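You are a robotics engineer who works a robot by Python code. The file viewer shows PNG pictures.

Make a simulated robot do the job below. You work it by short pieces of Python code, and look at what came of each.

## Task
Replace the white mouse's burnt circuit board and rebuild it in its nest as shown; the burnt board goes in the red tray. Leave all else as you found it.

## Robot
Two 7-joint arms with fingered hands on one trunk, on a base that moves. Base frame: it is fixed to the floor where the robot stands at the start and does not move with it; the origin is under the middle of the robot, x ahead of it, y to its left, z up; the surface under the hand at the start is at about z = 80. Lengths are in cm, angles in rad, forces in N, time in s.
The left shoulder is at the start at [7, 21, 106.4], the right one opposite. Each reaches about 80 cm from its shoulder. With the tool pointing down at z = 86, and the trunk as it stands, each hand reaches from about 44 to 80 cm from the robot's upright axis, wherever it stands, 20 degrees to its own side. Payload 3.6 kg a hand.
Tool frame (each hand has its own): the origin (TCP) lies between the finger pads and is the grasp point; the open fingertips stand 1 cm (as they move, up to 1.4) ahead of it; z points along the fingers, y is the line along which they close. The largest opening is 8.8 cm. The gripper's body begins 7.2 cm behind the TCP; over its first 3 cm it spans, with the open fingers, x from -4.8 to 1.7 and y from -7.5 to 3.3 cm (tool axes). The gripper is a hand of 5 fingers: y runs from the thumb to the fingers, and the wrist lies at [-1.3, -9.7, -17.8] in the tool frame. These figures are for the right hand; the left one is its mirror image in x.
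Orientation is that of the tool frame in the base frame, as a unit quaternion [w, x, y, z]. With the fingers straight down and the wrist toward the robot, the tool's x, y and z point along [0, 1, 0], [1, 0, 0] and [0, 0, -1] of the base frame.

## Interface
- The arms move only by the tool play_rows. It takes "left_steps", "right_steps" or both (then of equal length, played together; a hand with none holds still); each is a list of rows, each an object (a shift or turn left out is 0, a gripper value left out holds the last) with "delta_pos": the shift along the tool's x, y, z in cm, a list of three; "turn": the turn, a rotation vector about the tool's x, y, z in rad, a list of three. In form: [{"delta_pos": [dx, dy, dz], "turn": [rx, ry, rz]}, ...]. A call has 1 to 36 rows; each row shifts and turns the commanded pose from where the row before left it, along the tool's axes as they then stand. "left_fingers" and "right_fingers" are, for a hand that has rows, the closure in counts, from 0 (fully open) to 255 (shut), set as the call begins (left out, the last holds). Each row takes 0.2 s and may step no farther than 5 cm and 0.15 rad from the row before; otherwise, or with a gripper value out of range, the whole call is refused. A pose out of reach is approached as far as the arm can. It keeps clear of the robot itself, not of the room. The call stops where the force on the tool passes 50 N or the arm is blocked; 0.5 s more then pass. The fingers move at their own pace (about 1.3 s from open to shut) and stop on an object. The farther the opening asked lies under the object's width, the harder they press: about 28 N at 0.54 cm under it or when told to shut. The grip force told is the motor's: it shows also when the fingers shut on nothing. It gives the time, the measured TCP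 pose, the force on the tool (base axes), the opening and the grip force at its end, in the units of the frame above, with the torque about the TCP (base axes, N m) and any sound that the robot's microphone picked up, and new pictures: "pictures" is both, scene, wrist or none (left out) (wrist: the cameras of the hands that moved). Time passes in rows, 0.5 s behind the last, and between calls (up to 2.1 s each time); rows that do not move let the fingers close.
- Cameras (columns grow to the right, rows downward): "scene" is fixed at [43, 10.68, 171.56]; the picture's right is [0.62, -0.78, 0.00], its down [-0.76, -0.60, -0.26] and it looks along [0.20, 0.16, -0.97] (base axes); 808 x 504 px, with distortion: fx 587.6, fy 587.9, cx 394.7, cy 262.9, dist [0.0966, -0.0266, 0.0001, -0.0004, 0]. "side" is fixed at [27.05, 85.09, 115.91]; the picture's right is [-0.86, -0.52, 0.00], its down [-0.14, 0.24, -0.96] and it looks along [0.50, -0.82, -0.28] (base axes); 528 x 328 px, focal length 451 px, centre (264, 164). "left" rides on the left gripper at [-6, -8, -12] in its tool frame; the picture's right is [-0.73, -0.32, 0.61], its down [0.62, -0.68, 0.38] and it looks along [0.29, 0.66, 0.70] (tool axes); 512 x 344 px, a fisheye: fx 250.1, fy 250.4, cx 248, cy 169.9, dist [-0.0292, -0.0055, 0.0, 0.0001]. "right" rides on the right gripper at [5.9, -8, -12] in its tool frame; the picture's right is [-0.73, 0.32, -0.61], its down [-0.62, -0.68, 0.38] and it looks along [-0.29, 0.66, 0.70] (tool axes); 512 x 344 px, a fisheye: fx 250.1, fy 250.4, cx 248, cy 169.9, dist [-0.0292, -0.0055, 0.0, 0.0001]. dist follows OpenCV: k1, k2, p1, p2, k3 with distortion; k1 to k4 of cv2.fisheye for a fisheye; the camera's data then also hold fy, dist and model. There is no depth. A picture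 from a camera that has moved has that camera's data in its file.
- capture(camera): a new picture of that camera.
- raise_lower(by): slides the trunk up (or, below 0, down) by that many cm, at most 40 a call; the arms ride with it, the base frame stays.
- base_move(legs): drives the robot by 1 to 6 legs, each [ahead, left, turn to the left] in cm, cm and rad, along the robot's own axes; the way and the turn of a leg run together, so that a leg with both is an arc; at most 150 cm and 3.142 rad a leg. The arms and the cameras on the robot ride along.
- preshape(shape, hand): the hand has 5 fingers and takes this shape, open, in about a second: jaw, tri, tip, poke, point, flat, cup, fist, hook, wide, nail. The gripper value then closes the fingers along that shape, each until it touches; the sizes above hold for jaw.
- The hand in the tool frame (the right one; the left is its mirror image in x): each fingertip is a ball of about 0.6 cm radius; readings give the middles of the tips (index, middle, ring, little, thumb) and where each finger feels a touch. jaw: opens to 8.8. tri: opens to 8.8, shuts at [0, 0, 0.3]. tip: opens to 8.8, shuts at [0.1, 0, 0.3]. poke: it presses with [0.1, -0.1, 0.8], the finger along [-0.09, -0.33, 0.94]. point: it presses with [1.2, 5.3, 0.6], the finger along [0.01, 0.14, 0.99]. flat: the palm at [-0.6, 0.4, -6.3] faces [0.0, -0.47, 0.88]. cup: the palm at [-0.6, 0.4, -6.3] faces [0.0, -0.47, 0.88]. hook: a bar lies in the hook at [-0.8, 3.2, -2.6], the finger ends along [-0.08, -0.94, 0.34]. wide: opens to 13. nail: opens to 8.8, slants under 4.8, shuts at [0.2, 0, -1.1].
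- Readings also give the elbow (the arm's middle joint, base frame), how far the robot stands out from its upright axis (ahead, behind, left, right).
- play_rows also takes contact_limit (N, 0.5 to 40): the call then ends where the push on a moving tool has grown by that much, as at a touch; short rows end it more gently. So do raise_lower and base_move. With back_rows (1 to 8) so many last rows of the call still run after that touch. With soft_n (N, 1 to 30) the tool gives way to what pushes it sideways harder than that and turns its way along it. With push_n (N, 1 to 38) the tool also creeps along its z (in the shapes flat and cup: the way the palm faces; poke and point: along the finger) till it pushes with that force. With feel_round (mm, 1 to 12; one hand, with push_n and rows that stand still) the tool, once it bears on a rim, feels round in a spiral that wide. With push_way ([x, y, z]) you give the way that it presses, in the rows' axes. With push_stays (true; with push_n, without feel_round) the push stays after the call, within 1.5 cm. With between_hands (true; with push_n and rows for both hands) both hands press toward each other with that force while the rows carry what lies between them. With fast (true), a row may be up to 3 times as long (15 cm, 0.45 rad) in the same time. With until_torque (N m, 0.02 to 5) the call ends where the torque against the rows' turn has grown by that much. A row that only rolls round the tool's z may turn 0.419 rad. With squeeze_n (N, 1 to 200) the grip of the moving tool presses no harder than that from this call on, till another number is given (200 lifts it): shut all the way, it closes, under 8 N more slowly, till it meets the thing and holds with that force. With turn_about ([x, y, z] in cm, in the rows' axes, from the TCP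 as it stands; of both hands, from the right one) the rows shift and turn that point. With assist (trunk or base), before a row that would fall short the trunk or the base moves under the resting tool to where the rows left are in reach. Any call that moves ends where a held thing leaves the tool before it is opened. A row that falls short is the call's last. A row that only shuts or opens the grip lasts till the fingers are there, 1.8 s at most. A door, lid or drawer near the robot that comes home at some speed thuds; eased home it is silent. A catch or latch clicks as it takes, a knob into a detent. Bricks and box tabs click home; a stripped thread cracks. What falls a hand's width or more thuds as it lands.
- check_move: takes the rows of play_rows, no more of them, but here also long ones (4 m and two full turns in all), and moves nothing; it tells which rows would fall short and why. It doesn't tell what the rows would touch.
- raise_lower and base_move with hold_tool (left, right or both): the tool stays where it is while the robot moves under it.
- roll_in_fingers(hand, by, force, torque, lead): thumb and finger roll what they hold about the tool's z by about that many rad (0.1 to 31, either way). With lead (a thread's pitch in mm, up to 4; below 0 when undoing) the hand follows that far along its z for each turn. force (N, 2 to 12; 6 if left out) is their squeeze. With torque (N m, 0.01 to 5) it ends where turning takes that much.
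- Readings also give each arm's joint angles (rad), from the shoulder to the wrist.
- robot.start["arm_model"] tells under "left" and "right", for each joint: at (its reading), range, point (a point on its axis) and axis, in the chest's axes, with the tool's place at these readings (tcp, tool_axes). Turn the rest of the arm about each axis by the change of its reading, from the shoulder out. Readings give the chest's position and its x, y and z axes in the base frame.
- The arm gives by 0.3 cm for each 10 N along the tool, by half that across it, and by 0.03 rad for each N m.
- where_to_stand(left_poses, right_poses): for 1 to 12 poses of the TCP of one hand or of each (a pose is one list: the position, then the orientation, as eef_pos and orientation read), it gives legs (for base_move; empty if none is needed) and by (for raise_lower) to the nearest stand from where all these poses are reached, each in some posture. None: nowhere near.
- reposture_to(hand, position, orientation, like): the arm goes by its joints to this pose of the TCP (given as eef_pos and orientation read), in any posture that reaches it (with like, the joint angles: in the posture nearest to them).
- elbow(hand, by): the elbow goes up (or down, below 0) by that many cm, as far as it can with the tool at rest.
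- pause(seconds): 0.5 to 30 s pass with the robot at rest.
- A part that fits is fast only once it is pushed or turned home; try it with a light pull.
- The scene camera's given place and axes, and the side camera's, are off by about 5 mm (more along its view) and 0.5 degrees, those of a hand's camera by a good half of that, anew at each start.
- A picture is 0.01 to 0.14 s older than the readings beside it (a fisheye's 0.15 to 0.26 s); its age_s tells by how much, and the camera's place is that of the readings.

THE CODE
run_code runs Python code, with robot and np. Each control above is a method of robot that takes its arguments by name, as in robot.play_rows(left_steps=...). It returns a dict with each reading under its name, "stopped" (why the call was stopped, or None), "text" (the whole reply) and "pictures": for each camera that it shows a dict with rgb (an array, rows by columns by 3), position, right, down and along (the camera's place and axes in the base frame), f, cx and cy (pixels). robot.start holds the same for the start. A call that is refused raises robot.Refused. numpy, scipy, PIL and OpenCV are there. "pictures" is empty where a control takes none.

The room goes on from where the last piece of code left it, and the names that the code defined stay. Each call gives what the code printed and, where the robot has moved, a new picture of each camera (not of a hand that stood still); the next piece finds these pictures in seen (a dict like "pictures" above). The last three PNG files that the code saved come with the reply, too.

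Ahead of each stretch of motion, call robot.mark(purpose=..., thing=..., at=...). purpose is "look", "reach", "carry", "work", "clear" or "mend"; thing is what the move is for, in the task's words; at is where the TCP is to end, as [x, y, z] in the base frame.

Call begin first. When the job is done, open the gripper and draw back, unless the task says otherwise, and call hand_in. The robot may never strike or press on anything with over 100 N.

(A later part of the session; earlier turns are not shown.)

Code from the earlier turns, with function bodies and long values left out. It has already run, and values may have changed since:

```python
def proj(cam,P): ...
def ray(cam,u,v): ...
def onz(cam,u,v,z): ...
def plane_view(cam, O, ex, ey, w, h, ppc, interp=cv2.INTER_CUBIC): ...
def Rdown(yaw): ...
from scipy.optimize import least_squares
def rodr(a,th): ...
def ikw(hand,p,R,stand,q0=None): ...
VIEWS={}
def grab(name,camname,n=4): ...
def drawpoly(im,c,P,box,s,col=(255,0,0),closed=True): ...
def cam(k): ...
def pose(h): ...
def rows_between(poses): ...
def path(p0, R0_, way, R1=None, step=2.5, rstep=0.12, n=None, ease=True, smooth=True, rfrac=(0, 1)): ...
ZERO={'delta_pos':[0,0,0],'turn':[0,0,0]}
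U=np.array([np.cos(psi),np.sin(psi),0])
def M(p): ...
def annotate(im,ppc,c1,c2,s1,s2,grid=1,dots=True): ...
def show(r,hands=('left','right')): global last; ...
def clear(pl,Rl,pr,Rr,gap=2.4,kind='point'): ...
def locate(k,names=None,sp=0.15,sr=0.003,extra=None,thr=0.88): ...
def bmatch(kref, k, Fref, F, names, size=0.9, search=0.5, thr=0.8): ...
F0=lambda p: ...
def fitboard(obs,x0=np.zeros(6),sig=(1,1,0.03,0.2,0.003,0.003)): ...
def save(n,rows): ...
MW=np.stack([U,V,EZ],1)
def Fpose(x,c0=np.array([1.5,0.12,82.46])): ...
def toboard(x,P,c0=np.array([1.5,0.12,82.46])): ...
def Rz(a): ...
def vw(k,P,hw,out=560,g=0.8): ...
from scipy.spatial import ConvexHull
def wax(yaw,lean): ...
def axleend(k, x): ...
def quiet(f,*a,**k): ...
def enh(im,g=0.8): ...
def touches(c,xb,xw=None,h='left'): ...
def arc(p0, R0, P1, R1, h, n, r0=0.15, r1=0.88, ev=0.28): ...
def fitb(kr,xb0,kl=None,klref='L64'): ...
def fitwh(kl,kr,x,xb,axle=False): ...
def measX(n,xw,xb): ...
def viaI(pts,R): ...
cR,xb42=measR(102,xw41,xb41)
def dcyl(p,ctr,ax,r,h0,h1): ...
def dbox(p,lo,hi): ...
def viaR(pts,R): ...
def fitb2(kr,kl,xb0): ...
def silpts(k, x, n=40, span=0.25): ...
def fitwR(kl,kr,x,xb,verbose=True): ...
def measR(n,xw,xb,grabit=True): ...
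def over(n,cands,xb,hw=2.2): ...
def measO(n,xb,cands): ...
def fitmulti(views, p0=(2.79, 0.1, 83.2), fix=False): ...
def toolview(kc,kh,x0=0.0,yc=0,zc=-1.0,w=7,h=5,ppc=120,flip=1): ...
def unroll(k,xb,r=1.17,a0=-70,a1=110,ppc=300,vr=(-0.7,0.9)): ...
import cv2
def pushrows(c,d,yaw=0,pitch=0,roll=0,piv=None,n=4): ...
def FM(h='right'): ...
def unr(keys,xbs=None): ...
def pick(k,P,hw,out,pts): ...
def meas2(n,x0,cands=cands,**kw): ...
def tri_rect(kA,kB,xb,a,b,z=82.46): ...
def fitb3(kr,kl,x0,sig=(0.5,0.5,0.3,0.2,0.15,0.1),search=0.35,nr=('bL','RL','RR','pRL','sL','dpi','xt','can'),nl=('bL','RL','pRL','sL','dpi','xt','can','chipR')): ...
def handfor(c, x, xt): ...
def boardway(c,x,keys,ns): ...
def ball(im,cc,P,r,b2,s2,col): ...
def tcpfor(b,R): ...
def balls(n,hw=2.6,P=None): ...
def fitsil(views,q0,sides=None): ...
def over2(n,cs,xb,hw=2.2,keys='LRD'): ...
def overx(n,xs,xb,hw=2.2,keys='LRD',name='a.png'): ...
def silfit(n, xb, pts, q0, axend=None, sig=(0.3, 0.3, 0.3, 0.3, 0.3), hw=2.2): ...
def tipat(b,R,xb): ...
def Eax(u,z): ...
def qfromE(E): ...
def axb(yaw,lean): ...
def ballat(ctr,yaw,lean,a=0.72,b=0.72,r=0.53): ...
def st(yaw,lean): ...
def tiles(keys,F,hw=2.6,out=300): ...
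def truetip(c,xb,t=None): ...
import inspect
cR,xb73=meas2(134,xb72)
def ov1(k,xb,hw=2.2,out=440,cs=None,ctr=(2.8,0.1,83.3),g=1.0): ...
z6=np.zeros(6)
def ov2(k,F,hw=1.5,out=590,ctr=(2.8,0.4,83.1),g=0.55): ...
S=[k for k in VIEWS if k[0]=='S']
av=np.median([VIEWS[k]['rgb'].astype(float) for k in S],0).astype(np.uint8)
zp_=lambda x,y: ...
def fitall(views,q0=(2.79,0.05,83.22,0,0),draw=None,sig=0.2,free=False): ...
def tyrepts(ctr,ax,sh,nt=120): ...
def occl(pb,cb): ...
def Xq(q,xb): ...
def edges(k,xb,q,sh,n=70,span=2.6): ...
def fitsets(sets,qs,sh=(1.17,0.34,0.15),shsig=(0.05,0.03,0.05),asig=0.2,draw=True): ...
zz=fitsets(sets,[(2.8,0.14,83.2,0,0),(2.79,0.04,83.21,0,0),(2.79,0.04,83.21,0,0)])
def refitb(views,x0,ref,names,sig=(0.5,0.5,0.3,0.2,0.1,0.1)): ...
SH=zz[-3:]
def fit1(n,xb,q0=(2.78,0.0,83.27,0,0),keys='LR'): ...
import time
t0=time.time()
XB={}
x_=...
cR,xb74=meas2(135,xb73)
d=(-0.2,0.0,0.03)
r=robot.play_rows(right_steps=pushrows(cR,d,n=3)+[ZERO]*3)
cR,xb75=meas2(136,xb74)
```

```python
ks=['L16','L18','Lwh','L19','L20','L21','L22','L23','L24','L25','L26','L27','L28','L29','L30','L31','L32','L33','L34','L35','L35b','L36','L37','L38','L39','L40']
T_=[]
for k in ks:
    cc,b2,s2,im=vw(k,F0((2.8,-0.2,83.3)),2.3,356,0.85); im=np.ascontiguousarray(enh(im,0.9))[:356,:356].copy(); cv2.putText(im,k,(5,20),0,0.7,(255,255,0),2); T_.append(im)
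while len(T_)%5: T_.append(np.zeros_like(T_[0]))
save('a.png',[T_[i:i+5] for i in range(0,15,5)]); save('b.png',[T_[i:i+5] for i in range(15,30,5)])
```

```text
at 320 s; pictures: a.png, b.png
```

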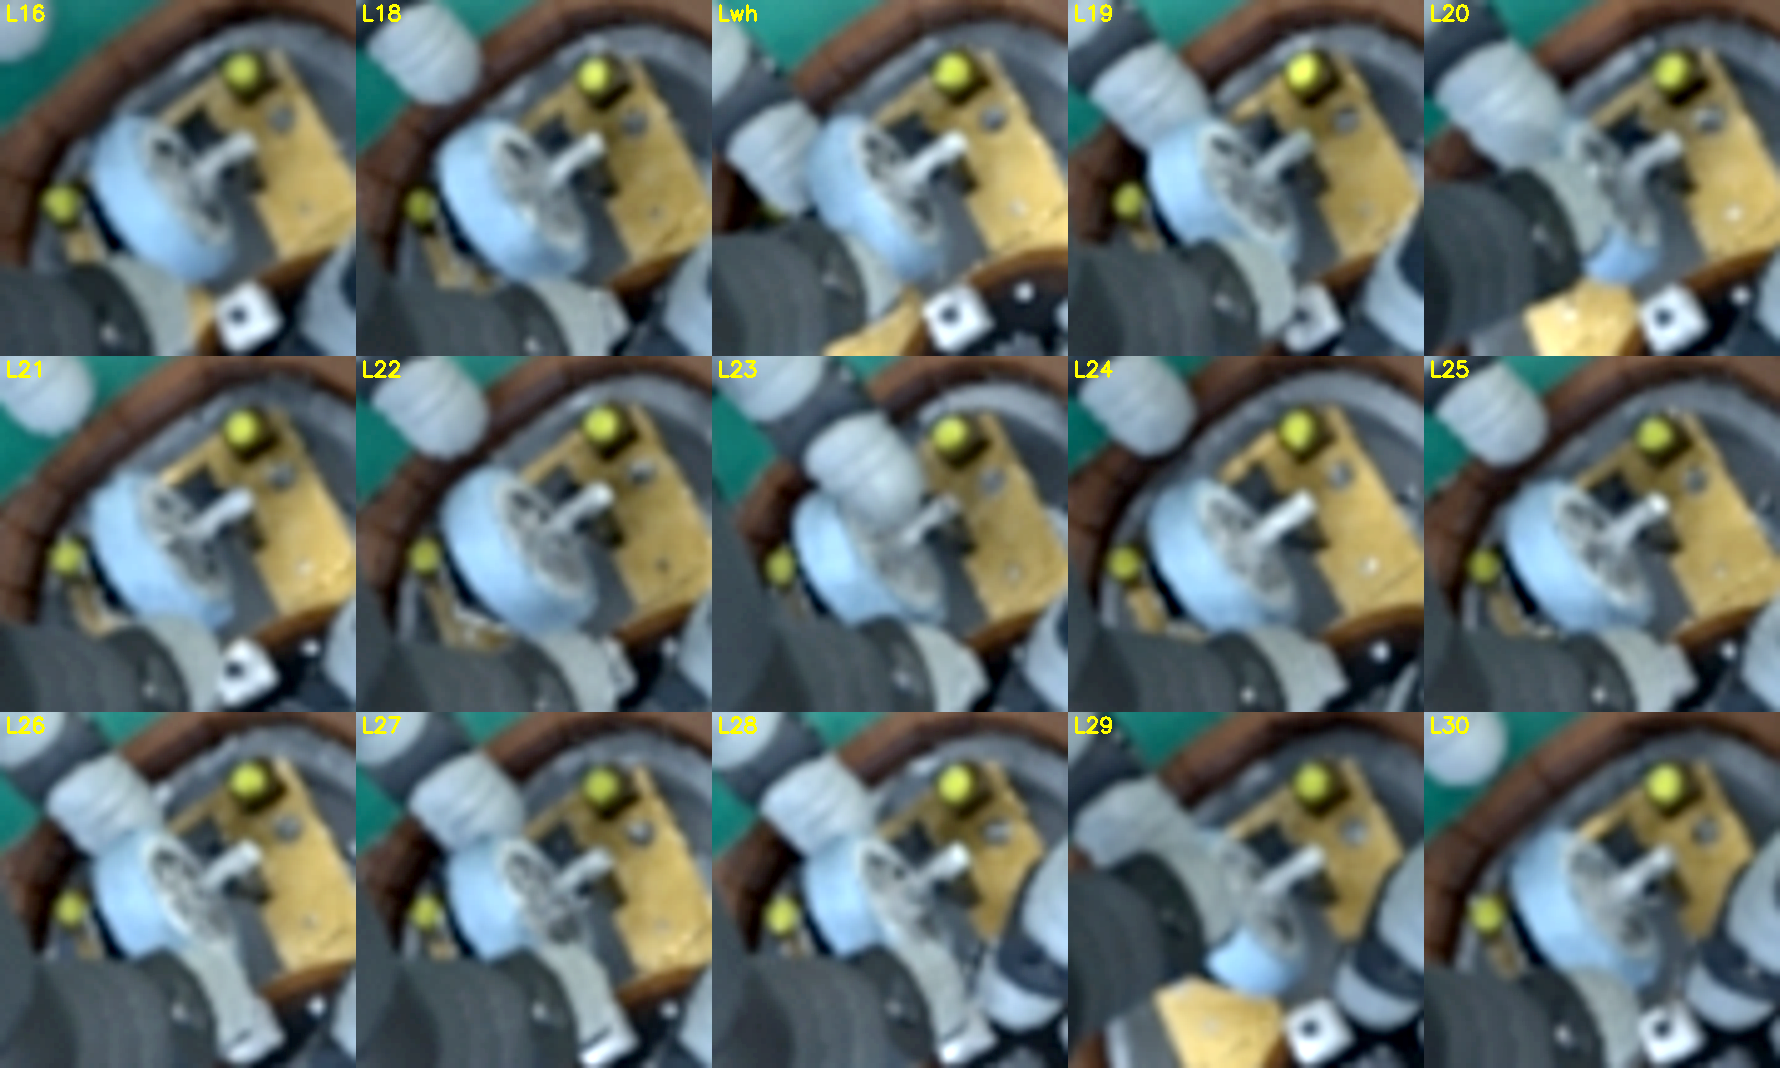

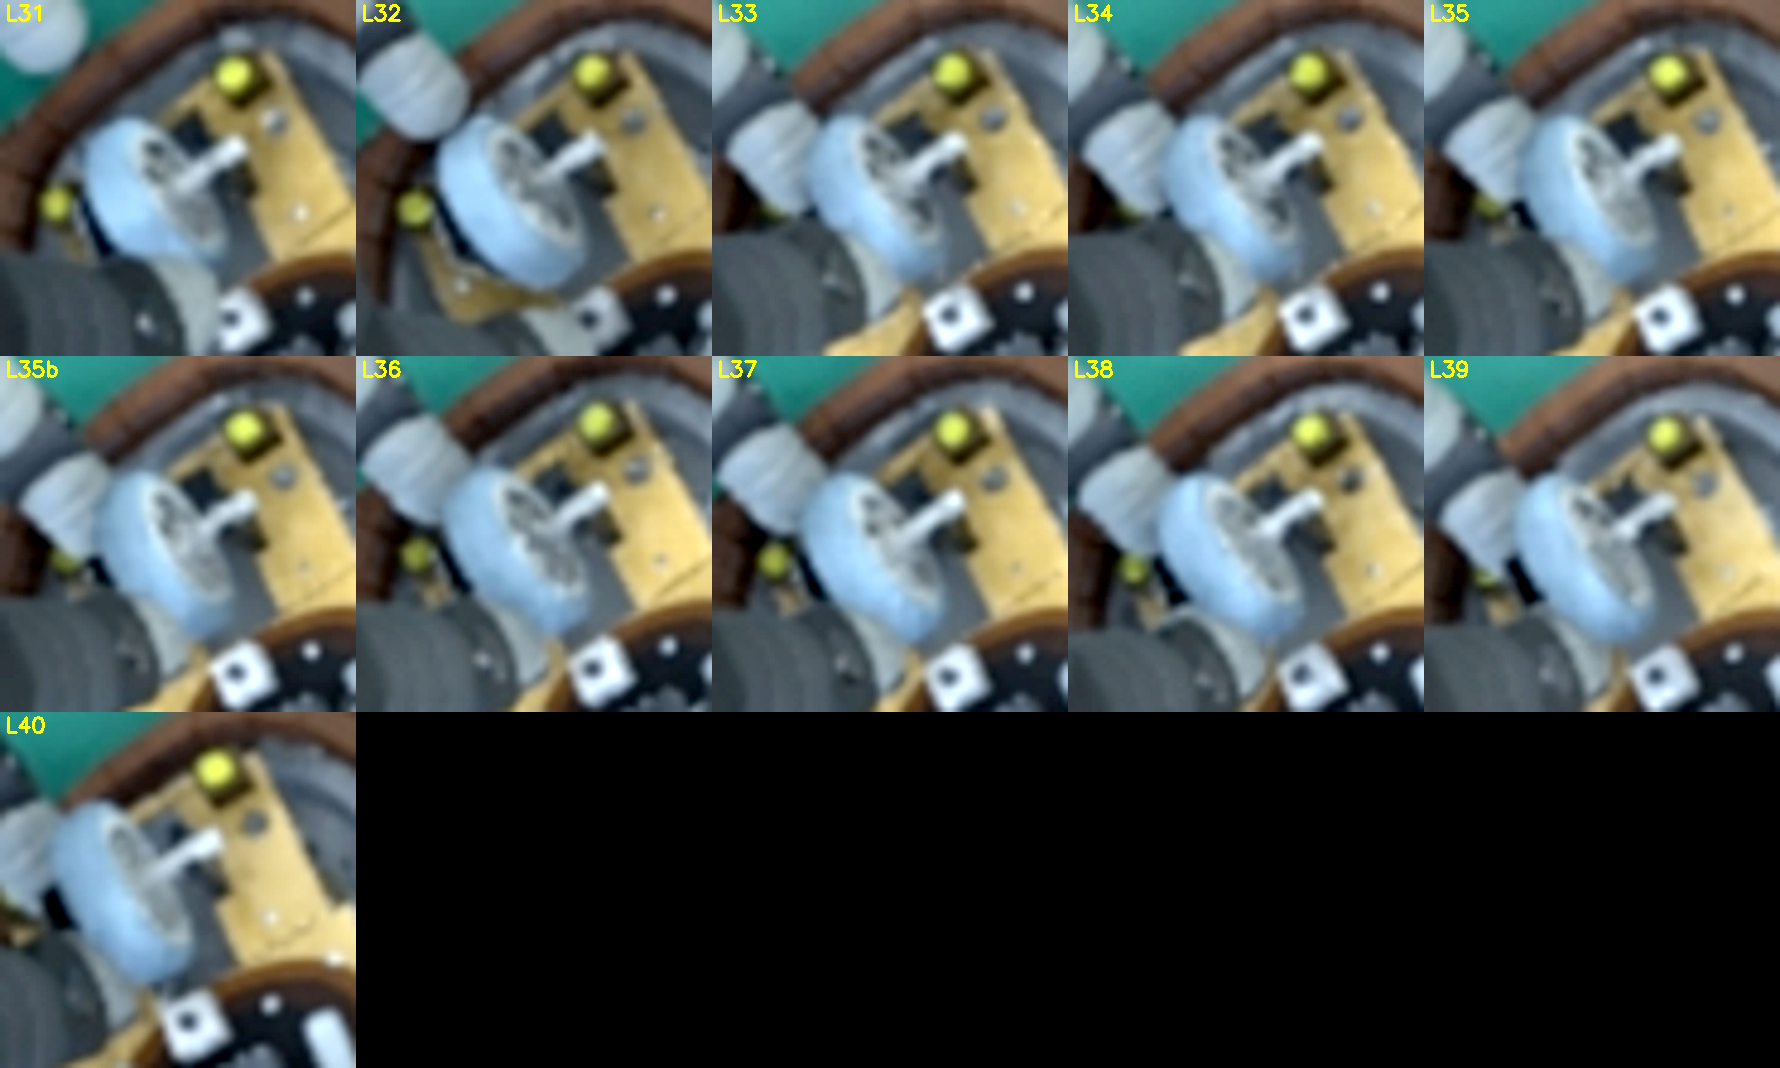

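```python
def fitv(k,xb,v0=0.1):
    q=np.array([2.775,v0,83.275,0,0.])
    for it in range(3):
        ob=edges(k,xb,q,SH)
        if len(ob)<6: return np.nan,0,np.nan
        def res(v):
            z=q.copy(); z[1]=v[0]; Hh=ConvexHull(proj(cam(k),tyrepts(*Xq(z,xb),SH,60))).equations; return (ob@Hh[:,:2].T+Hh[:,2]).max(1)/0.4
        s=least_squares(res,[q[1]],loss='cauchy',x_scale=0.1); q[1]=s.x[0]
    return q[1],len(ob),np.sqrt(np.mean(s.fun**2))*.4
for k in ks[:-1]:
    try:
        x_=quiet(refitb,[k],z6,{k:('L16',z6)},['bR','bL','pFR','dpi','sR','FR','RR','xt'],sig=(0.3,0.3,0.04,0.05,0.02,0.02))
        cc=cam(k); ae=axleend(k,np.r_[Fpose(x_)((2.775,0.12,83.275)),0.12+x_[3],0])
        vs=np.linspace(-1.6,-0.8,81); dd=[np.linalg.norm(proj(cc,Fpose(x_)((2.775,v,83.275)))[0]-ae) for v in vs]
        print(k,x_.round(2),'tyre v %.2f n %d rms %.2f'%fitv(k,x_),'axle end %.2f'%vs[np.argmin(dd)])
    except Exception as e: print(k,'err',e)
```

```text
L16 [0. 0. 0. 0. 0. 0.] tyre v 0.12 n 42 rms 0.34 axle end -1.17
L18 [-0.01  0.02 -0.02  0.03  0.04 -0.03] tyre v 0.21 n 39 rms 0.29 axle end -1.12
Lwh [ 0.01  0.08 -0.   -0.01 -0.01  0.  ] tyre v 0.08 n 15 rms 0.37 axle end -1.20
L19 [ 0.05 -0.    0.04  0.03  0.    0.  ] tyre v 0.19 n 21 rms 0.28 axle end -1.14
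L20 [-0.06  0.01  0.01 -0.    0.05 -0.03] tyre v 0.14 n 14 rms 0.35 axle end -1.11
L21 [-0.05  0.01  0.   -0.01  0.02 -0.  ] tyre v 0.16 n 35 rms 0.37 axle end -1.16
L22 [ 0.   -0.02  0.01  0.01  0.   -0.  ] tyre v 0.14 n 35 rms 0.37 axle end -1.19
L23 [ 0.02  0.02 -0.02  0.05  0.02 -0.01] tyre v 0.24 n 26 rms 0.21 axle end -1.10
L24 [ 0.03  0.16  0.02 -0.01 -0.04  0.01] tyre v 0.05 n 36 rms 0.54 axle end -1.24
L25 [-0.04  0.07 -0.05  0.04  0.03 -0.03] tyre v 0.20 n 36 rms 0.41 axle end -1.13
L26 [-0.02 -0.01 -0.01 -0.    0.   -0.01] tyre v 0.13 n 18 rms 0.30 axle end -1.19
L27 [-0.05 -0.02 -0.06  0.01  0.05 -0.04] tyre v 0.21 n 18 rms 0.23 axle end -1.08
L28 [ 0.01 -0.01 -0.01  0.01 -0.    0.  ] tyre v 0.11 n 17 rms 0.20 axle end -1.20
L29 [-0.03 -0.05  0.01  0.01  0.05 -0.04] tyre v 0.14 n 17 rms 0.42 axle end -1.10
L30 [-0.01  0.    0.01  0.    0.01 -0.  ] tyre v 0.15 n 36 rms 0.23 axle end -1.11
L31 [-0.02  0.11 -0.   -0.   -0.    0.01] tyre v 0.13 n 31 rms 0.44 axle end -1.17
L32 [ 0.    0.05  0.    0.01 -0.01 -0.  ] tyre v 0.15 n 41 rms 0.35 axle end -1.14
L33 [ 0.01  0.08 -0.   -0.01 -0.01  0.  ] tyre v 0.08 n 16 rms 0.36 axle end -1.20
L34 [ 0.01  0.08 -0.   -0.01 -0.01  0.  ] tyre v 0.08 n 15 rms 0.37 axle end -1.20
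L35 [-0.03  0.02 -0.   -0.01 -0.    0.02] tyre v 0.12 n 20 rms 0.20 axle end -1.19
L35b [-0.02  0.02 -0.   -0.02  0.    0.01] tyre v 0.13 n 18 rms 0.17 axle end -1.19
L36 [ 0.01 -0.01  0.    0.    0.    0.02] tyre v 0.15 n 27 rms 0.39 axle end -1.18
L37 [-0.04  0.04 -0.01 -0.    0.    0.  ] tyre v 0.13 n 29 rms 0.39 axle end -1.19
L38 [ 0.02  0.04 -0.02  0.01 -0.01  0.04] tyre v 0.12 n 20 rms 0.33 axle end -1.20
L39 [ 0.02  0.07 -0.04  0.03 -0.04  0.11] tyre v 0.12 n 22 rms 0.44 axle end -1.18
at 320 s; pictures: none, as the robot has not moved
```

```python
cS=dict(cam('S0')); cS['rgb']=av
A=np.ravel(onz(cS,369,117,80.0)); B=np.ravel(onz(cS,590,238,80.0)); ex=(B-A)/np.linalg.norm(B-A)
d=np.ravel(ray(cS,719,76)); t=((B-cS['position'])@ex)/(d@ex); T=cS['position']+t*d; up=(T-B)/np.linalg.norm(T-B)
print(A,B,T,np.linalg.norm(B-A),np.linalg.norm(T-B))
CARD=(A,ex,up)
Wd=np.linalg.norm(B-A)
save('a.png',[[annotate(np.ascontiguousarray(plane_view(cS,A+ex*Wd/2+up*15,ex,-up,Wd,30,40)),40,Wd/2,15,1,-1)]])
# resolution of each view at step 5
P5=A+ex*5+up*13
res_=[]
for k in VIEWS:
    try:
        cc=cam(k); uv=proj(cc,P5)[0]; h,w=cc['rgb'].shape[:2]
        if (P5-cc['position'])@cc['along']>0 and 15<uv[0]<w-15 and 15<uv[1]<h-15:
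            J=np.array([proj(cc,P5+e)[0]-uv for e in (ex,up)]); res_.append((round(float(np.sqrt(abs(np.linalg.det(J)))),1),k))
    except Exception as e: pass
print(sorted(res_)[::-1][:40])
```

```text
[79.38484382 44.40575434 80.        ] [84.84944917  2.82302621 80.        ] [ 98.59295789   4.62913308 107.13587734] 41.940257401901896 30.47132903498495
[(10.0, 'L41'), (8.9, 'L58'), (8.8, 'L59'), (8.8, 'L42'), (8.5, 'L62'), (8.3, 'L60'), (8.2, 'L61'), (6.2, 'S70'), (6.2, 'S62'), (6.2, 'S58'), (6.2, 'S57'), (6.2, 'S5'), (6.2, 'S48'), (6.2, 'S47'), (6.2, 'S44'), (6.2, 'S42'), (6.2, 'S41'), (6.2, 'S40'), (6.2, 'S34'), (6.2, 'S2'), (6.2, 'S16'), (6.2, 'S15'), (6.2, 'S12'), (6.2, 'S111'), (6.2, 'S109'), (6.2, 'S1'), (6.2, 'S0'), (5.4, 'Dwh'), (5.4, 'D99'), (5.4, 'D98'), (5.4, 'D97'), (5.4, 'D96'), (5.4, 'D95'), (5.4, 'D94'), (5.4, 'D93'), (5.4, 'D92'), (5.4, 'D91'), (5.4, 'D90'), (5.4, 'D89'), (5.4, 'D88')]
at 320 s; pictures: a.png
```

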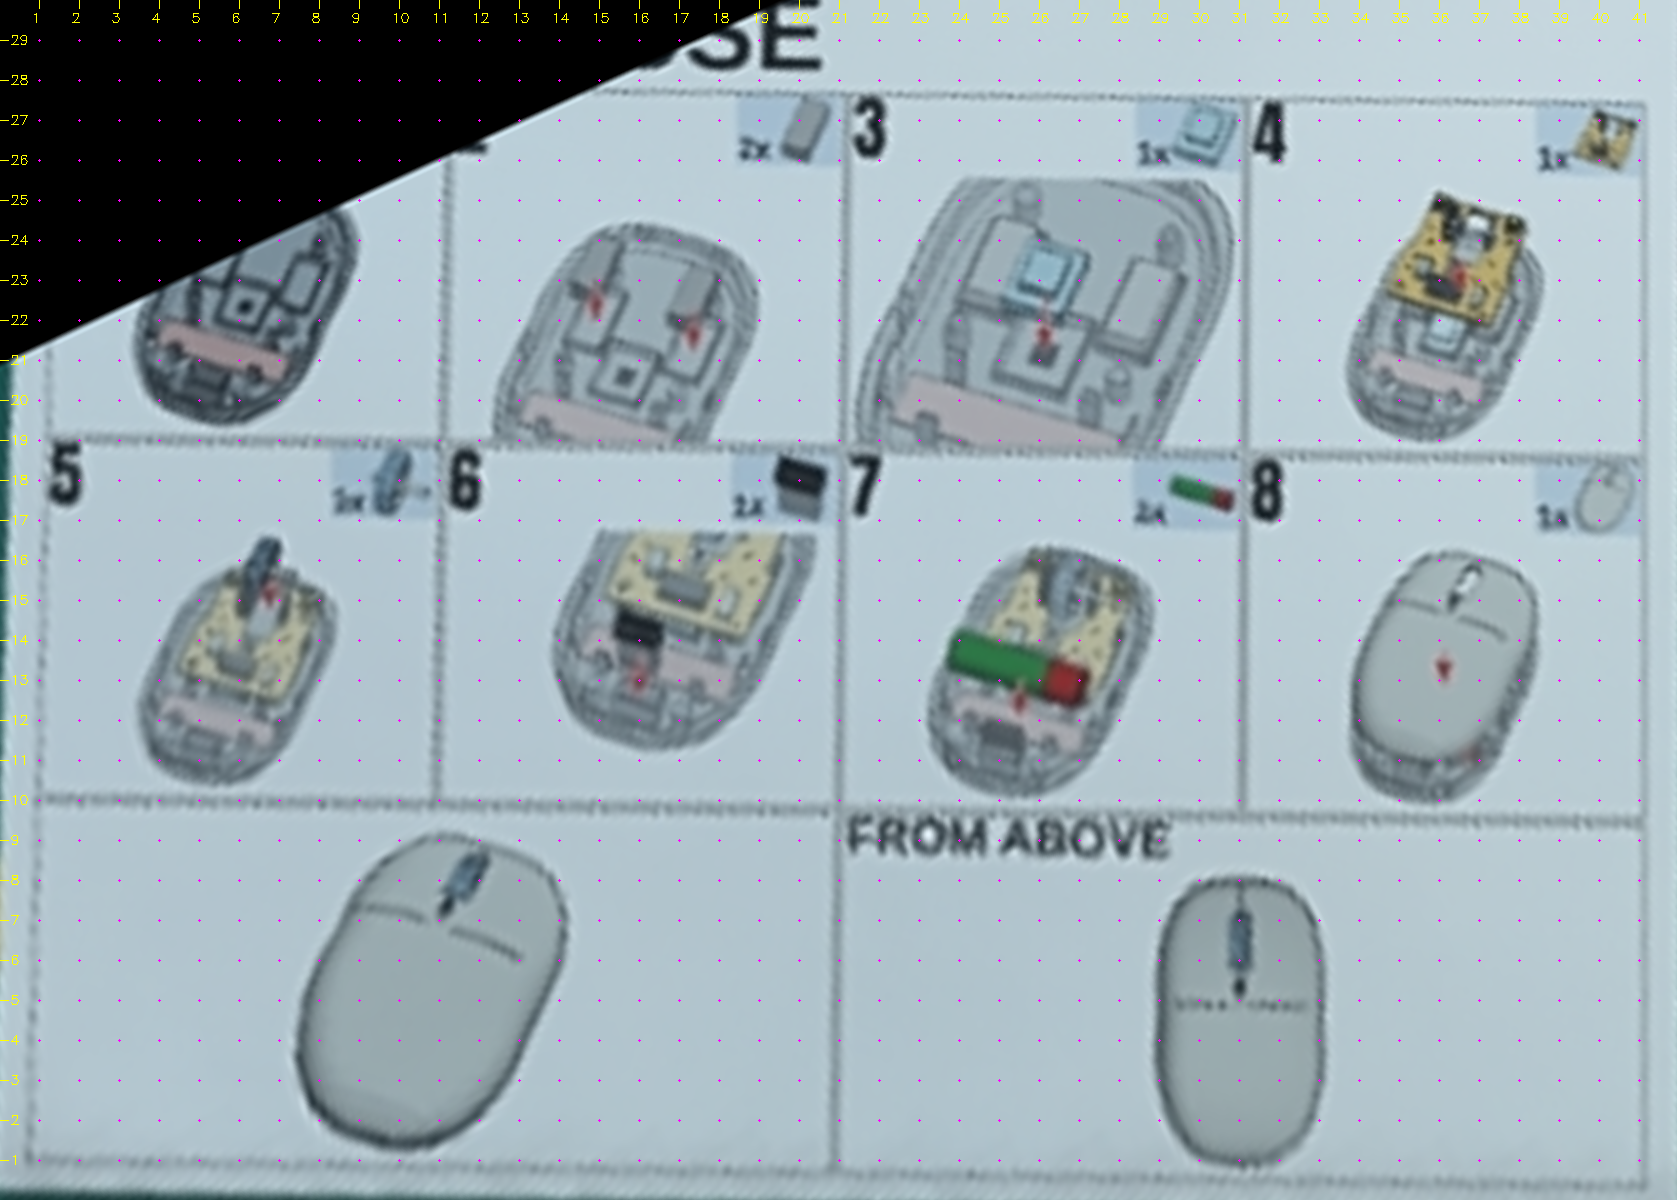

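```python
row=[]
for k in ('L41','L58','L42','L62'):
    row.append(enh(plane_view(cam(k),A+ex*6+up*14.5,ex,-up,11,11,40),0.9))
sS=[plane_view(cam(k),A+ex*6.2+up*14.5,ex,-up,5,6,90).astype(float) for k in S]
save('a.png',[row]); save('b.png',[[enh(np.median(sS,0).astype(np.uint8),0.9)]+[enh(plane_view(cam(k),A+ex*6.2+up*14.5,ex,-up,5,6,90),0.9) for k in ('L41','L58','L42')]])
```

```text
at 320 s; pictures: a.png, b.png
```

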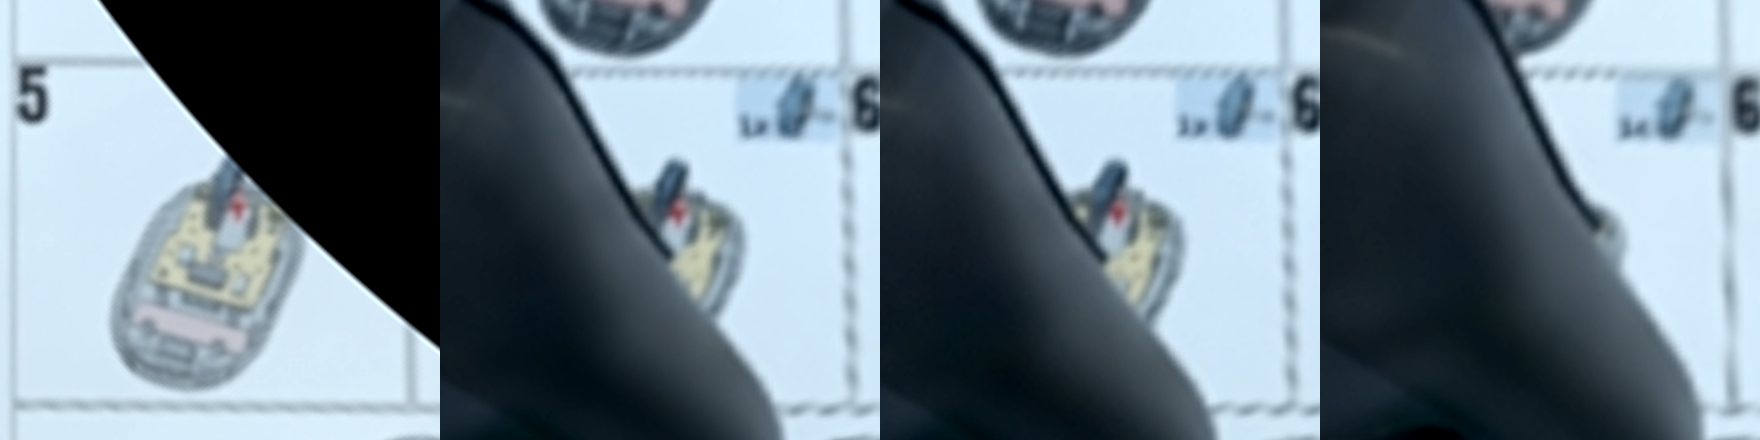

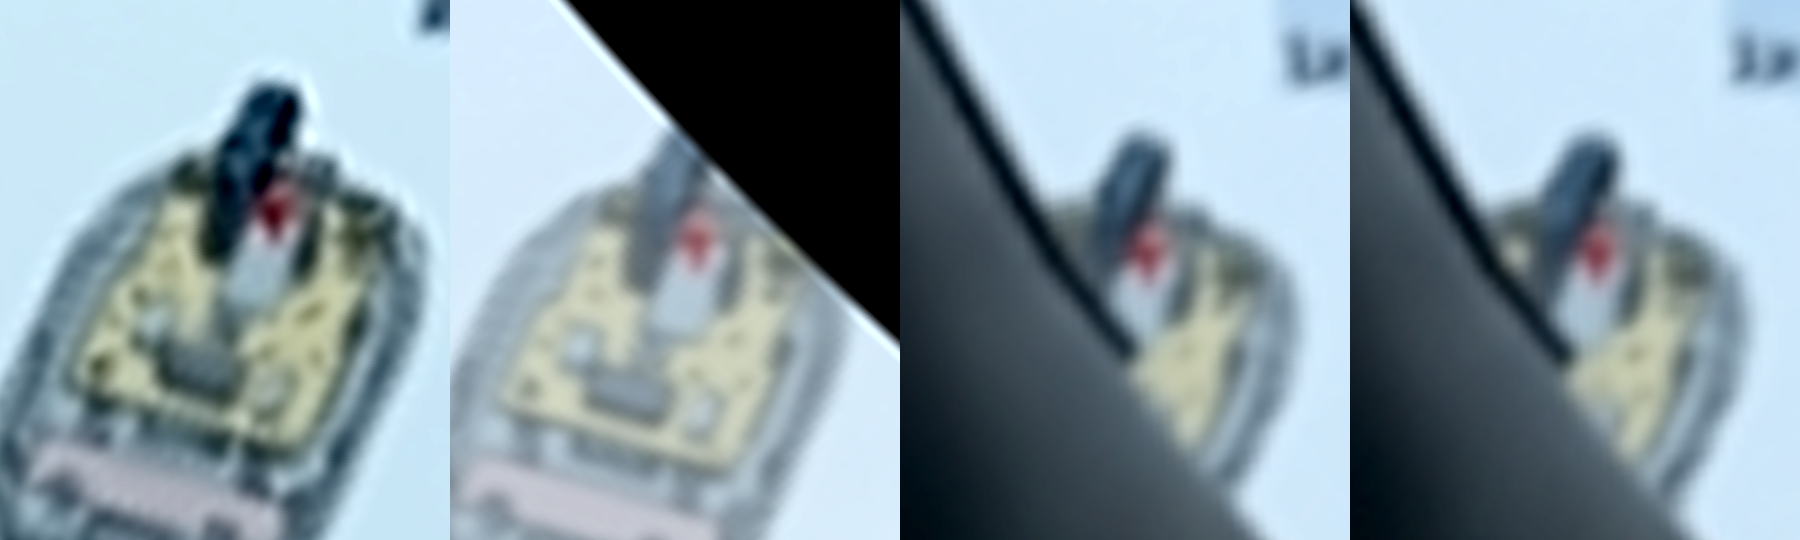

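```python
pr,Rr=cR['tcp'],cR['Rt']; Fb_=Fpose(xb75)
stand=(18.56,17.82,-0.224,114.63); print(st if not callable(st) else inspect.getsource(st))
qL=np.array(last['left_joint angles']); pl0,Rl0=pose('left')
print(ikw('left',pl0,Rl0,(18.97,17.35,-0.224,114.63),qL)[:3])
stand=(18.97,17.35,-0.224,114.63)
TOP=Fb_((2.775,0.04,83.27+1.163+0.57))
IDL=np.array([-0.05,1.6,0.33]); THL=np.array([-0.03,-1.6,0.3])
for yaw in (-1.0,-1.33,-1.6,-1.9,-2.2):
    for tilt in (0.2,0.35,0.5):
        R=rodr(U,-tilt)@Rdown(yaw); p=TOP-R@IDL
        q,err,mg,P=ikw('left',p,R,stand,qL)
        cl=clear(p,R,pr,Rr,gap=2.0,kind='tip')
        print(yaw,tilt,'z',(MW.T@R[:,2]).round(2),'thumb',M(p+R@THL).round(2),'clear',{k:(float(v[0]),int(v[1]),int(v[2])) for k,v in cl.items()},'err %.2f mg %.2f dq %.2f'%(err,mg.min(),np.abs(q-qL).max()),'cam',M(p+R@np.array([-6,-8,-12])).round(0))
```

```text
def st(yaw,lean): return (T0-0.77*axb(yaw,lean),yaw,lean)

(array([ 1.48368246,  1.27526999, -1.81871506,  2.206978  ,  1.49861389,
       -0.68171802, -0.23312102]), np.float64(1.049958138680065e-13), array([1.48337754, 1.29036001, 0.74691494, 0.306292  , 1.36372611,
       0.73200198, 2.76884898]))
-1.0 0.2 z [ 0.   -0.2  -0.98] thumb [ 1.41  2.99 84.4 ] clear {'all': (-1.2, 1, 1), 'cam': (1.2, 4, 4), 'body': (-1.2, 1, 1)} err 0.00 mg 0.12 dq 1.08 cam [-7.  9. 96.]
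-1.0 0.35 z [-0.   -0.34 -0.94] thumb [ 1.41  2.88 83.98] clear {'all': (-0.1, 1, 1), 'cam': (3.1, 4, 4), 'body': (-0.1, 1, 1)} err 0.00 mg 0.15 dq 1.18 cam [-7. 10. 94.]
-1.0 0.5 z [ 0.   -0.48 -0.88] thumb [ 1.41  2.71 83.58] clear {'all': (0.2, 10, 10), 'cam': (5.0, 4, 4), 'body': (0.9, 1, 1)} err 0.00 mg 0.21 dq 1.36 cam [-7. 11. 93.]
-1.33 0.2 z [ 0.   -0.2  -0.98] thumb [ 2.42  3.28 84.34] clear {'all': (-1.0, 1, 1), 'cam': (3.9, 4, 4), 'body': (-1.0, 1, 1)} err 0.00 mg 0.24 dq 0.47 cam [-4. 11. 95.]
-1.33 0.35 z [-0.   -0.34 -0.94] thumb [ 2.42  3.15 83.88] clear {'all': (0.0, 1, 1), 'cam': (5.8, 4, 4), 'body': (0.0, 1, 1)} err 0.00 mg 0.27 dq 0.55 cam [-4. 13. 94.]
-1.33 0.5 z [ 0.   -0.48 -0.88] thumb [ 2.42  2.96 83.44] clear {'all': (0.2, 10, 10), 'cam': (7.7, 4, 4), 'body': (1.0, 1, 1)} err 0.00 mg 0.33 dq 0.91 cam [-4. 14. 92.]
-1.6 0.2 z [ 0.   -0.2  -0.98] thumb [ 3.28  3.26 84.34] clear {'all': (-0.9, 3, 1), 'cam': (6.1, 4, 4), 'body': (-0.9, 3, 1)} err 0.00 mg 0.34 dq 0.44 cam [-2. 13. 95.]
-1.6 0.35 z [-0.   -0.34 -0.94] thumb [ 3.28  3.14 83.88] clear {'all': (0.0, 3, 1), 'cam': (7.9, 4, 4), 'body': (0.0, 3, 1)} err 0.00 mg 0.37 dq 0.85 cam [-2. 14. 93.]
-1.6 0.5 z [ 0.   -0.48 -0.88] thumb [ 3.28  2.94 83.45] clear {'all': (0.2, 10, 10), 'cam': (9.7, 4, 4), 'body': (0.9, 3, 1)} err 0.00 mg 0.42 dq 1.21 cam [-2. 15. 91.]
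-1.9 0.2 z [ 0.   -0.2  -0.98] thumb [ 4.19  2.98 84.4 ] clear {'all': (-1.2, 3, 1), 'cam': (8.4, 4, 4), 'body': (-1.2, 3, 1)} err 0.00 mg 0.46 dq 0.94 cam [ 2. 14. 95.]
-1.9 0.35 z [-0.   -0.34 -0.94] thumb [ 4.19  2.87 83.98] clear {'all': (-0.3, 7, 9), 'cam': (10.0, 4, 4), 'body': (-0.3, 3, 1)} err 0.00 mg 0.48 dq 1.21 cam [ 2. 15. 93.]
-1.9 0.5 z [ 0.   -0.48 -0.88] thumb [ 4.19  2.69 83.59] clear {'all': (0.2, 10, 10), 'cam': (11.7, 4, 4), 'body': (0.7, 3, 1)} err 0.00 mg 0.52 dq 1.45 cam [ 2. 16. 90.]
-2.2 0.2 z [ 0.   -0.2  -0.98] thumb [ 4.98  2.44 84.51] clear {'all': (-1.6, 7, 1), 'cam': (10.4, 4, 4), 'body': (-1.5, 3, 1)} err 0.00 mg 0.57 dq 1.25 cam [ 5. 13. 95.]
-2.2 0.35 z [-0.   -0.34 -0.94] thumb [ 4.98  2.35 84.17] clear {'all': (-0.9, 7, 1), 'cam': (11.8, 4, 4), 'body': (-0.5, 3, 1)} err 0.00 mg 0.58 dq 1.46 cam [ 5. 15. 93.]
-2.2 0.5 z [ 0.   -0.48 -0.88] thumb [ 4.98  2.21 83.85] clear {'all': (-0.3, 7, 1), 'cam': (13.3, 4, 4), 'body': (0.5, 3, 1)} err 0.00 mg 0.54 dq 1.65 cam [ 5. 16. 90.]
at 320 s; pictures: none, as the robot has not moved
```

```python
RLT=rodr(U,-0.58)@Rdown(-1.5); IDL=np.array([-0.05,1.1,0.35]); THL=np.array([-0.03,-1.1,0.33])
ph0=-0.3
TOP=Fb_((2.775+1.73*np.sin(ph0),0.08,83.27+1.73*np.cos(ph0)))
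pH=TOP+MW@np.array([0,0.45,0.75])-RLT@IDL
print('TCP',M(pH).round(2),'thumb at contact',M(TOP-RLT@IDL+RLT@THL).round(2))
psL=path(pl0,Rl0,[pH+MW@np.array([1.0,2.5,1.2]),pH],RLT,step=1.5,rstep=0.09)
print(len(psL))
for p,R in psL[::2]+[(TOP-RLT@IDL+U*d,RLT) for d in (0,0.5,1.0)]:
    cl=clear(p,R,pr,Rr,gap=1.0,kind='tip'); print(M(p).round(1),{k:(float(v[0]),int(v[1]),int(v[2])) for k,v in cl.items()},'thumb',M(p+R@THL).round(1))
ck=robot.check_move(left_steps=rows_between(psL+[(TOP-RLT@IDL,RLT),(TOP-RLT@IDL+U*1.1,RLT)])); print(ck['text'])
```

```text
TCP [ 2.38  1.74 85.31] thumb at contact [ 2.4   2.03 83.68]
10
[ 6.8  7.1 87.5] {'all': (4.0, 9, 1), 'cam': (8.1, 4, 4), 'body': (4.3, 1, 1)} thumb [ 6.7  8.2 87.2]
[ 5.9  6.4 87.2] {'all': (3.3, 9, 1), 'cam': (8.1, 4, 4), 'body': (3.8, 1, 1)} thumb [ 5.8  7.4 86.8]
[ 4.5  5.1 86.8] {'all': (2.3, 9, 1), 'cam': (8.3, 4, 4), 'body': (3.1, 1, 1)} thumb [ 4.4  6.1 86.2]
[ 3.2  3.5 86.2] {'all': (1.4, 6, 1), 'cam': (8.7, 4, 4), 'body': (2.4, 1, 1)} thumb [ 3.1  4.4 85.4]
[ 2.5  2.2 85.5] {'all': (0.7, 6, 1), 'cam': (9.2, 4, 4), 'body': (1.9, 1, 1)} thumb [ 2.6  2.9 84.7]
[ 2.4  1.3 84.6] {'all': (0.4, 10, 10), 'cam': (9.5, 4, 4), 'body': (1.1, 3, 1)} thumb [ 2.4  2.  83.7]
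[ 2.9  1.3 84.6] {'all': (0.2, 10, 10), 'cam': (9.6, 4, 4), 'body': (1.1, 3, 1)} thumb [ 2.9  2.  83.7]
[ 3.4  1.3 84.6] {'all': (0.1, 10, 10), 'cam': (9.7, 4, 4), 'body': (1.2, 3, 1)} thumb [ 3.4  2.  83.7]
every row is in reach
left fingertips at the last pose, as now bent (base frame): [[59.5, 19.4, 85.1], [60.0, 23.2, 87.7], [61.2, 24.0, 88.2], [62.1, 24.4, 88.6], [59.5, 22.0, 83.4]]
at 320 s; pictures: scene, side
```

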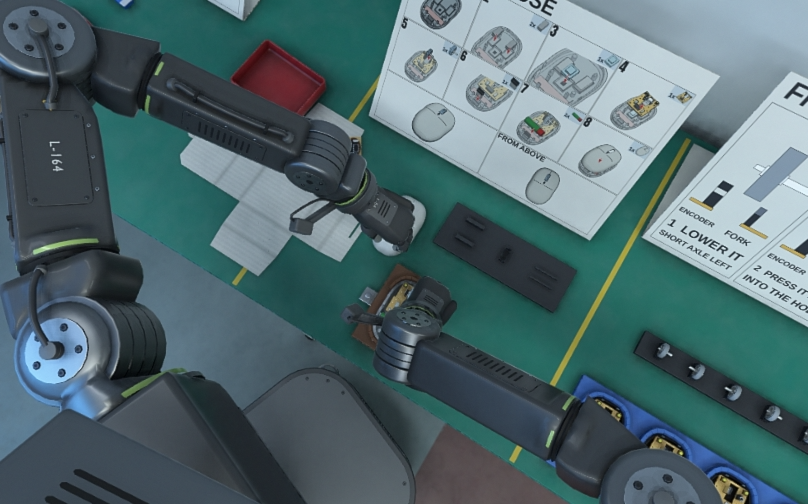

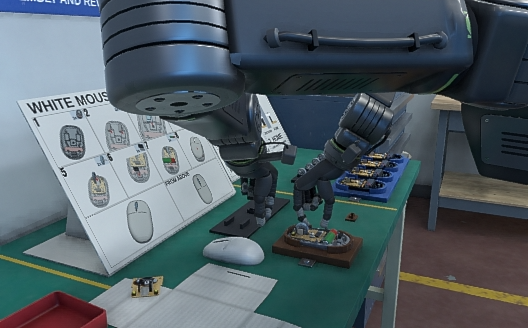

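```python
robot.mark(purpose="reach",thing="scroll wheel (top of its tyre, to press and roll it home)",at=[float(a) for a in pH])
rowsL=rows_between(psL)+[ZERO]
rowsR=pushrows(cR,(0.15,-0.45,0.03),n=4); rowsR+=[ZERO]*(len(rowsL)-len(rowsR))
r=robot.play_rows(left_steps=rowsL,right_steps=rowsR,left_fingers=226); show(r); FM(); FM('left')
cR,xb76=meas2(137,xb75); print(truetip(cR,xb76).round(2)); q=fit1(137,xb76,keys='R')
cL=cam('L137'); print('left tips',[toboard(xb76,cL['tcp']+cL['Rt']@np.array(last['left_fingertips'][i])).round(2).tolist() for i in (0,4)],last['left_fingertips'])
```

```text
t 323.4 stopped: None
  left [58.32, 20.95, 85.4] M [ 2.51  1.84 85.4 ] [0.284, 0.958, 0.035, 0.026] F [-0.4, -0.1, -0.4] T [0.02, -0.01, 0.0] gap 0.85 grip 0.1 q [0.82, 1.283, -1.45, 2.142, 2.669, -0.288, -1.765]
  right [57.39, 17.62, 84.11] M [ 1.19 -1.35 84.11] [-0.072, 0.665, 0.743, -0.023] F [-4.1, -13.6, 7.6] T [-0.12, -0.02, -0.2] gap 1.9 grip 0.1 q [1.611, 0.129, -2.0, 2.026, -2.297, 1.175, -1.306]
  | right_touch: [[0.26, 1.68, 0.73], -, -, -, -]
F(M) [ -5.7 -13.    7.6] T(M) [-0.122 -0.005 -0.2  ]
F(M) [-0.4 -0.1 -0.4] T(M) [ 0.019 -0.012  0.   ]
Traceback (most recent call last):
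  File "code209", line 20, in meas2
    locate(kl); c=locate(kr); x=fitb3(kr,kl,x0,**kw)
    ~~~~~~^^^^
  File "code43", line 16, in locate
    s=least_squares(res,VCAL.get(k,np.zeros(6)),x_scale=[1,1,1,.03,.03,.03]); VCAL[k]=s.x
  File "code43", line 14, in res
    e=(proj(apply(biased(VIEWS[k],BIAS[n]+x),CAL[n]),P)-uv)/0.25; m=np.linalg.norm(e,axis=1,keepdims=True)+1e-9
       ~~~~^^^^^^^^^^^^^^^^^^^^^^^^^^^^^^^^^^^^^^^^^^^^
  File "code2", line 4, in proj
    P=np.atleast_2d(np.array(P,float)); d=P-cam['position']
                                          ~^~~~~~~~~~~~~~~~
ValueError: operands could not be broadcast together with shapes (1,0) (3,)
at 323 s; pictures: scene, left, side
```

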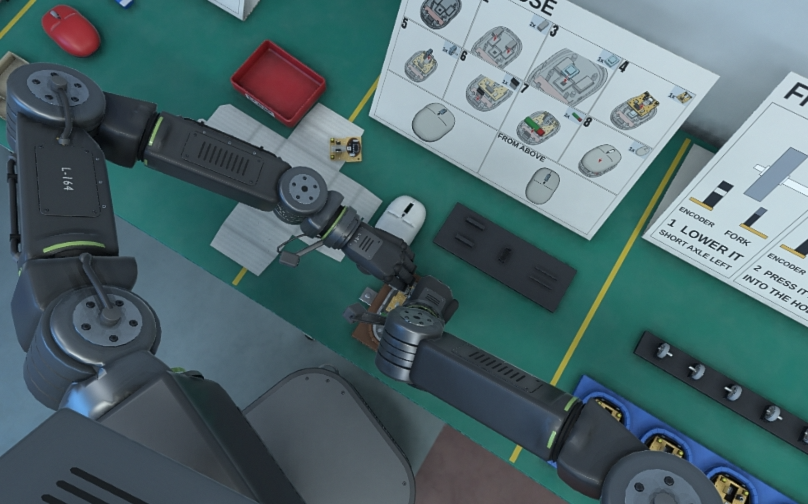

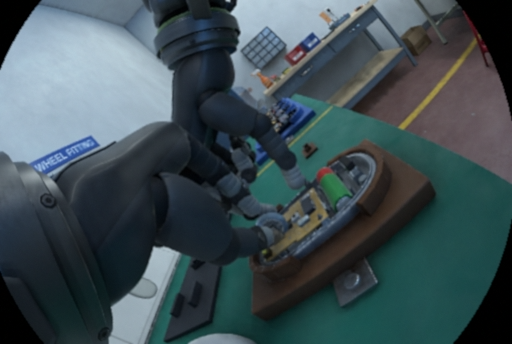

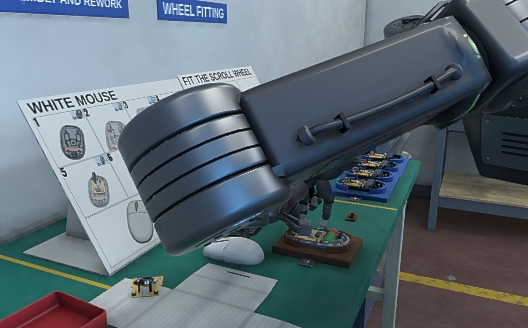

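```python
def meas3(n,x0,take=True):
    kr,kl='R%d'%n,'L%d'%n
    if take: grab(kl,'left',n=6); grab(kr,'right',n=8)
    c=locate(kr); x=np.array(x0,float)
    for it in range(2):
        ob={kr:bmatch('R135',kr,Fpose(xb74),Fpose(x),('bL','RL','pRL','sL','dpi','can','chipR'),thr=0.8,size=0.9,search=0.25)}
        x=quiet(fitboard,ob,xb75,sig=(0.3,0.3,0.03,0.1,0.015,0.015))
    print('board',x.round(3),list(ob[kr]))
    pl,Rl=pose('left'); tl=[pl+Rl@np.array(last['left_fingertips'][i]) for i in (0,4)]
    print('left tips',[toboard(x,t).round(2).tolist() for t in tl],'right tip',truetip(c,x,last['right_fingertips'][0]).round(2))
    row=[];raw=[]
    for k in (kr,kl):
        cc,b2,s2,im=vw(k,Fpose(x)((2.8,0.3,84)),3.0,800,0.85); im=np.ascontiguousarray(enh(im,0.9))[:800,:800].copy(); raw.append(im.copy())
        for t in tl: drawpoly(im,cc,ball(cc,t,0.57),b2,s2,(255,0,0))
        for v,col in ((0.035,(255,255,0)),(0.13,(0,255,0))):
            P=tyrepts(*Xq((2.775,v,83.27,0,0),x),SH); drawpoly(im,cc,P[ConvexHull(proj(cc,P)).vertices],b2,s2,col)
        row.append(im)
    save('a.png',[row,raw]); return c,x
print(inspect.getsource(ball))
cR,xb76=meas3(137,xb75,take=False); print('v %.3f n %d rms %.2f'%fitv('R137',xb76,0.04))
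```

```text
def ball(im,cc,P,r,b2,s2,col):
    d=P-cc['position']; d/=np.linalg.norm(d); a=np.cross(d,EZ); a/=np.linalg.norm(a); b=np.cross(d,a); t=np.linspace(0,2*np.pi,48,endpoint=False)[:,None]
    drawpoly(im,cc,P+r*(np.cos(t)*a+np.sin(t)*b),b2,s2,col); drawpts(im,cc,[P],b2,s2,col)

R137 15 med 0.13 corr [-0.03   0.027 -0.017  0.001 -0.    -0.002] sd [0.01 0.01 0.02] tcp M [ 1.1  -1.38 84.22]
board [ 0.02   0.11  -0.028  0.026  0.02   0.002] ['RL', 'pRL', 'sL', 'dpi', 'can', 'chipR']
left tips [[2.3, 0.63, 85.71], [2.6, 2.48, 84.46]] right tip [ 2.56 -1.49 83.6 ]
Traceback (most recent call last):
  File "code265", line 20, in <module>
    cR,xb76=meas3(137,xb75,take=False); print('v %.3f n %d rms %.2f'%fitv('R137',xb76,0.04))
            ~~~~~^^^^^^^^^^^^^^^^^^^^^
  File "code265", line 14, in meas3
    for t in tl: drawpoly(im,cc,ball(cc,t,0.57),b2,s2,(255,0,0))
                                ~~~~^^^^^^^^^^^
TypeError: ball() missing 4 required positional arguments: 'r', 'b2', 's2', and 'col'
at 323 s; pictures: none, as the robot has not moved
```

```python
src=inspect.getsource(meas3).replace("drawpoly(im,cc,ball(cc,t,0.57),b2,s2,(255,0,0))","ball(im,cc,t,0.57,b2,s2,(255,0,0))"); exec(src)
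cR,xb76=meas3(137,xb75,take=False); print('v %.3f n %d rms %.2f'%fitv('R137',xb76,0.04))
```

```text
R137 15 med 0.13 corr [-0.03   0.027 -0.017  0.001 -0.    -0.002] sd [0.01 0.01 0.02] tcp M [ 1.1  -1.38 84.22]
board [ 0.02   0.11  -0.028  0.026  0.02   0.002] ['RL', 'pRL', 'sL', 'dpi', 'can', 'chipR']
left tips [[2.3, 0.63, 85.71], [2.6, 2.48, 84.46]] right tip [ 2.56 -1.49 83.6 ]
v 0.055 n 29 rms 0.14
at 323 s; pictures: a.png
```

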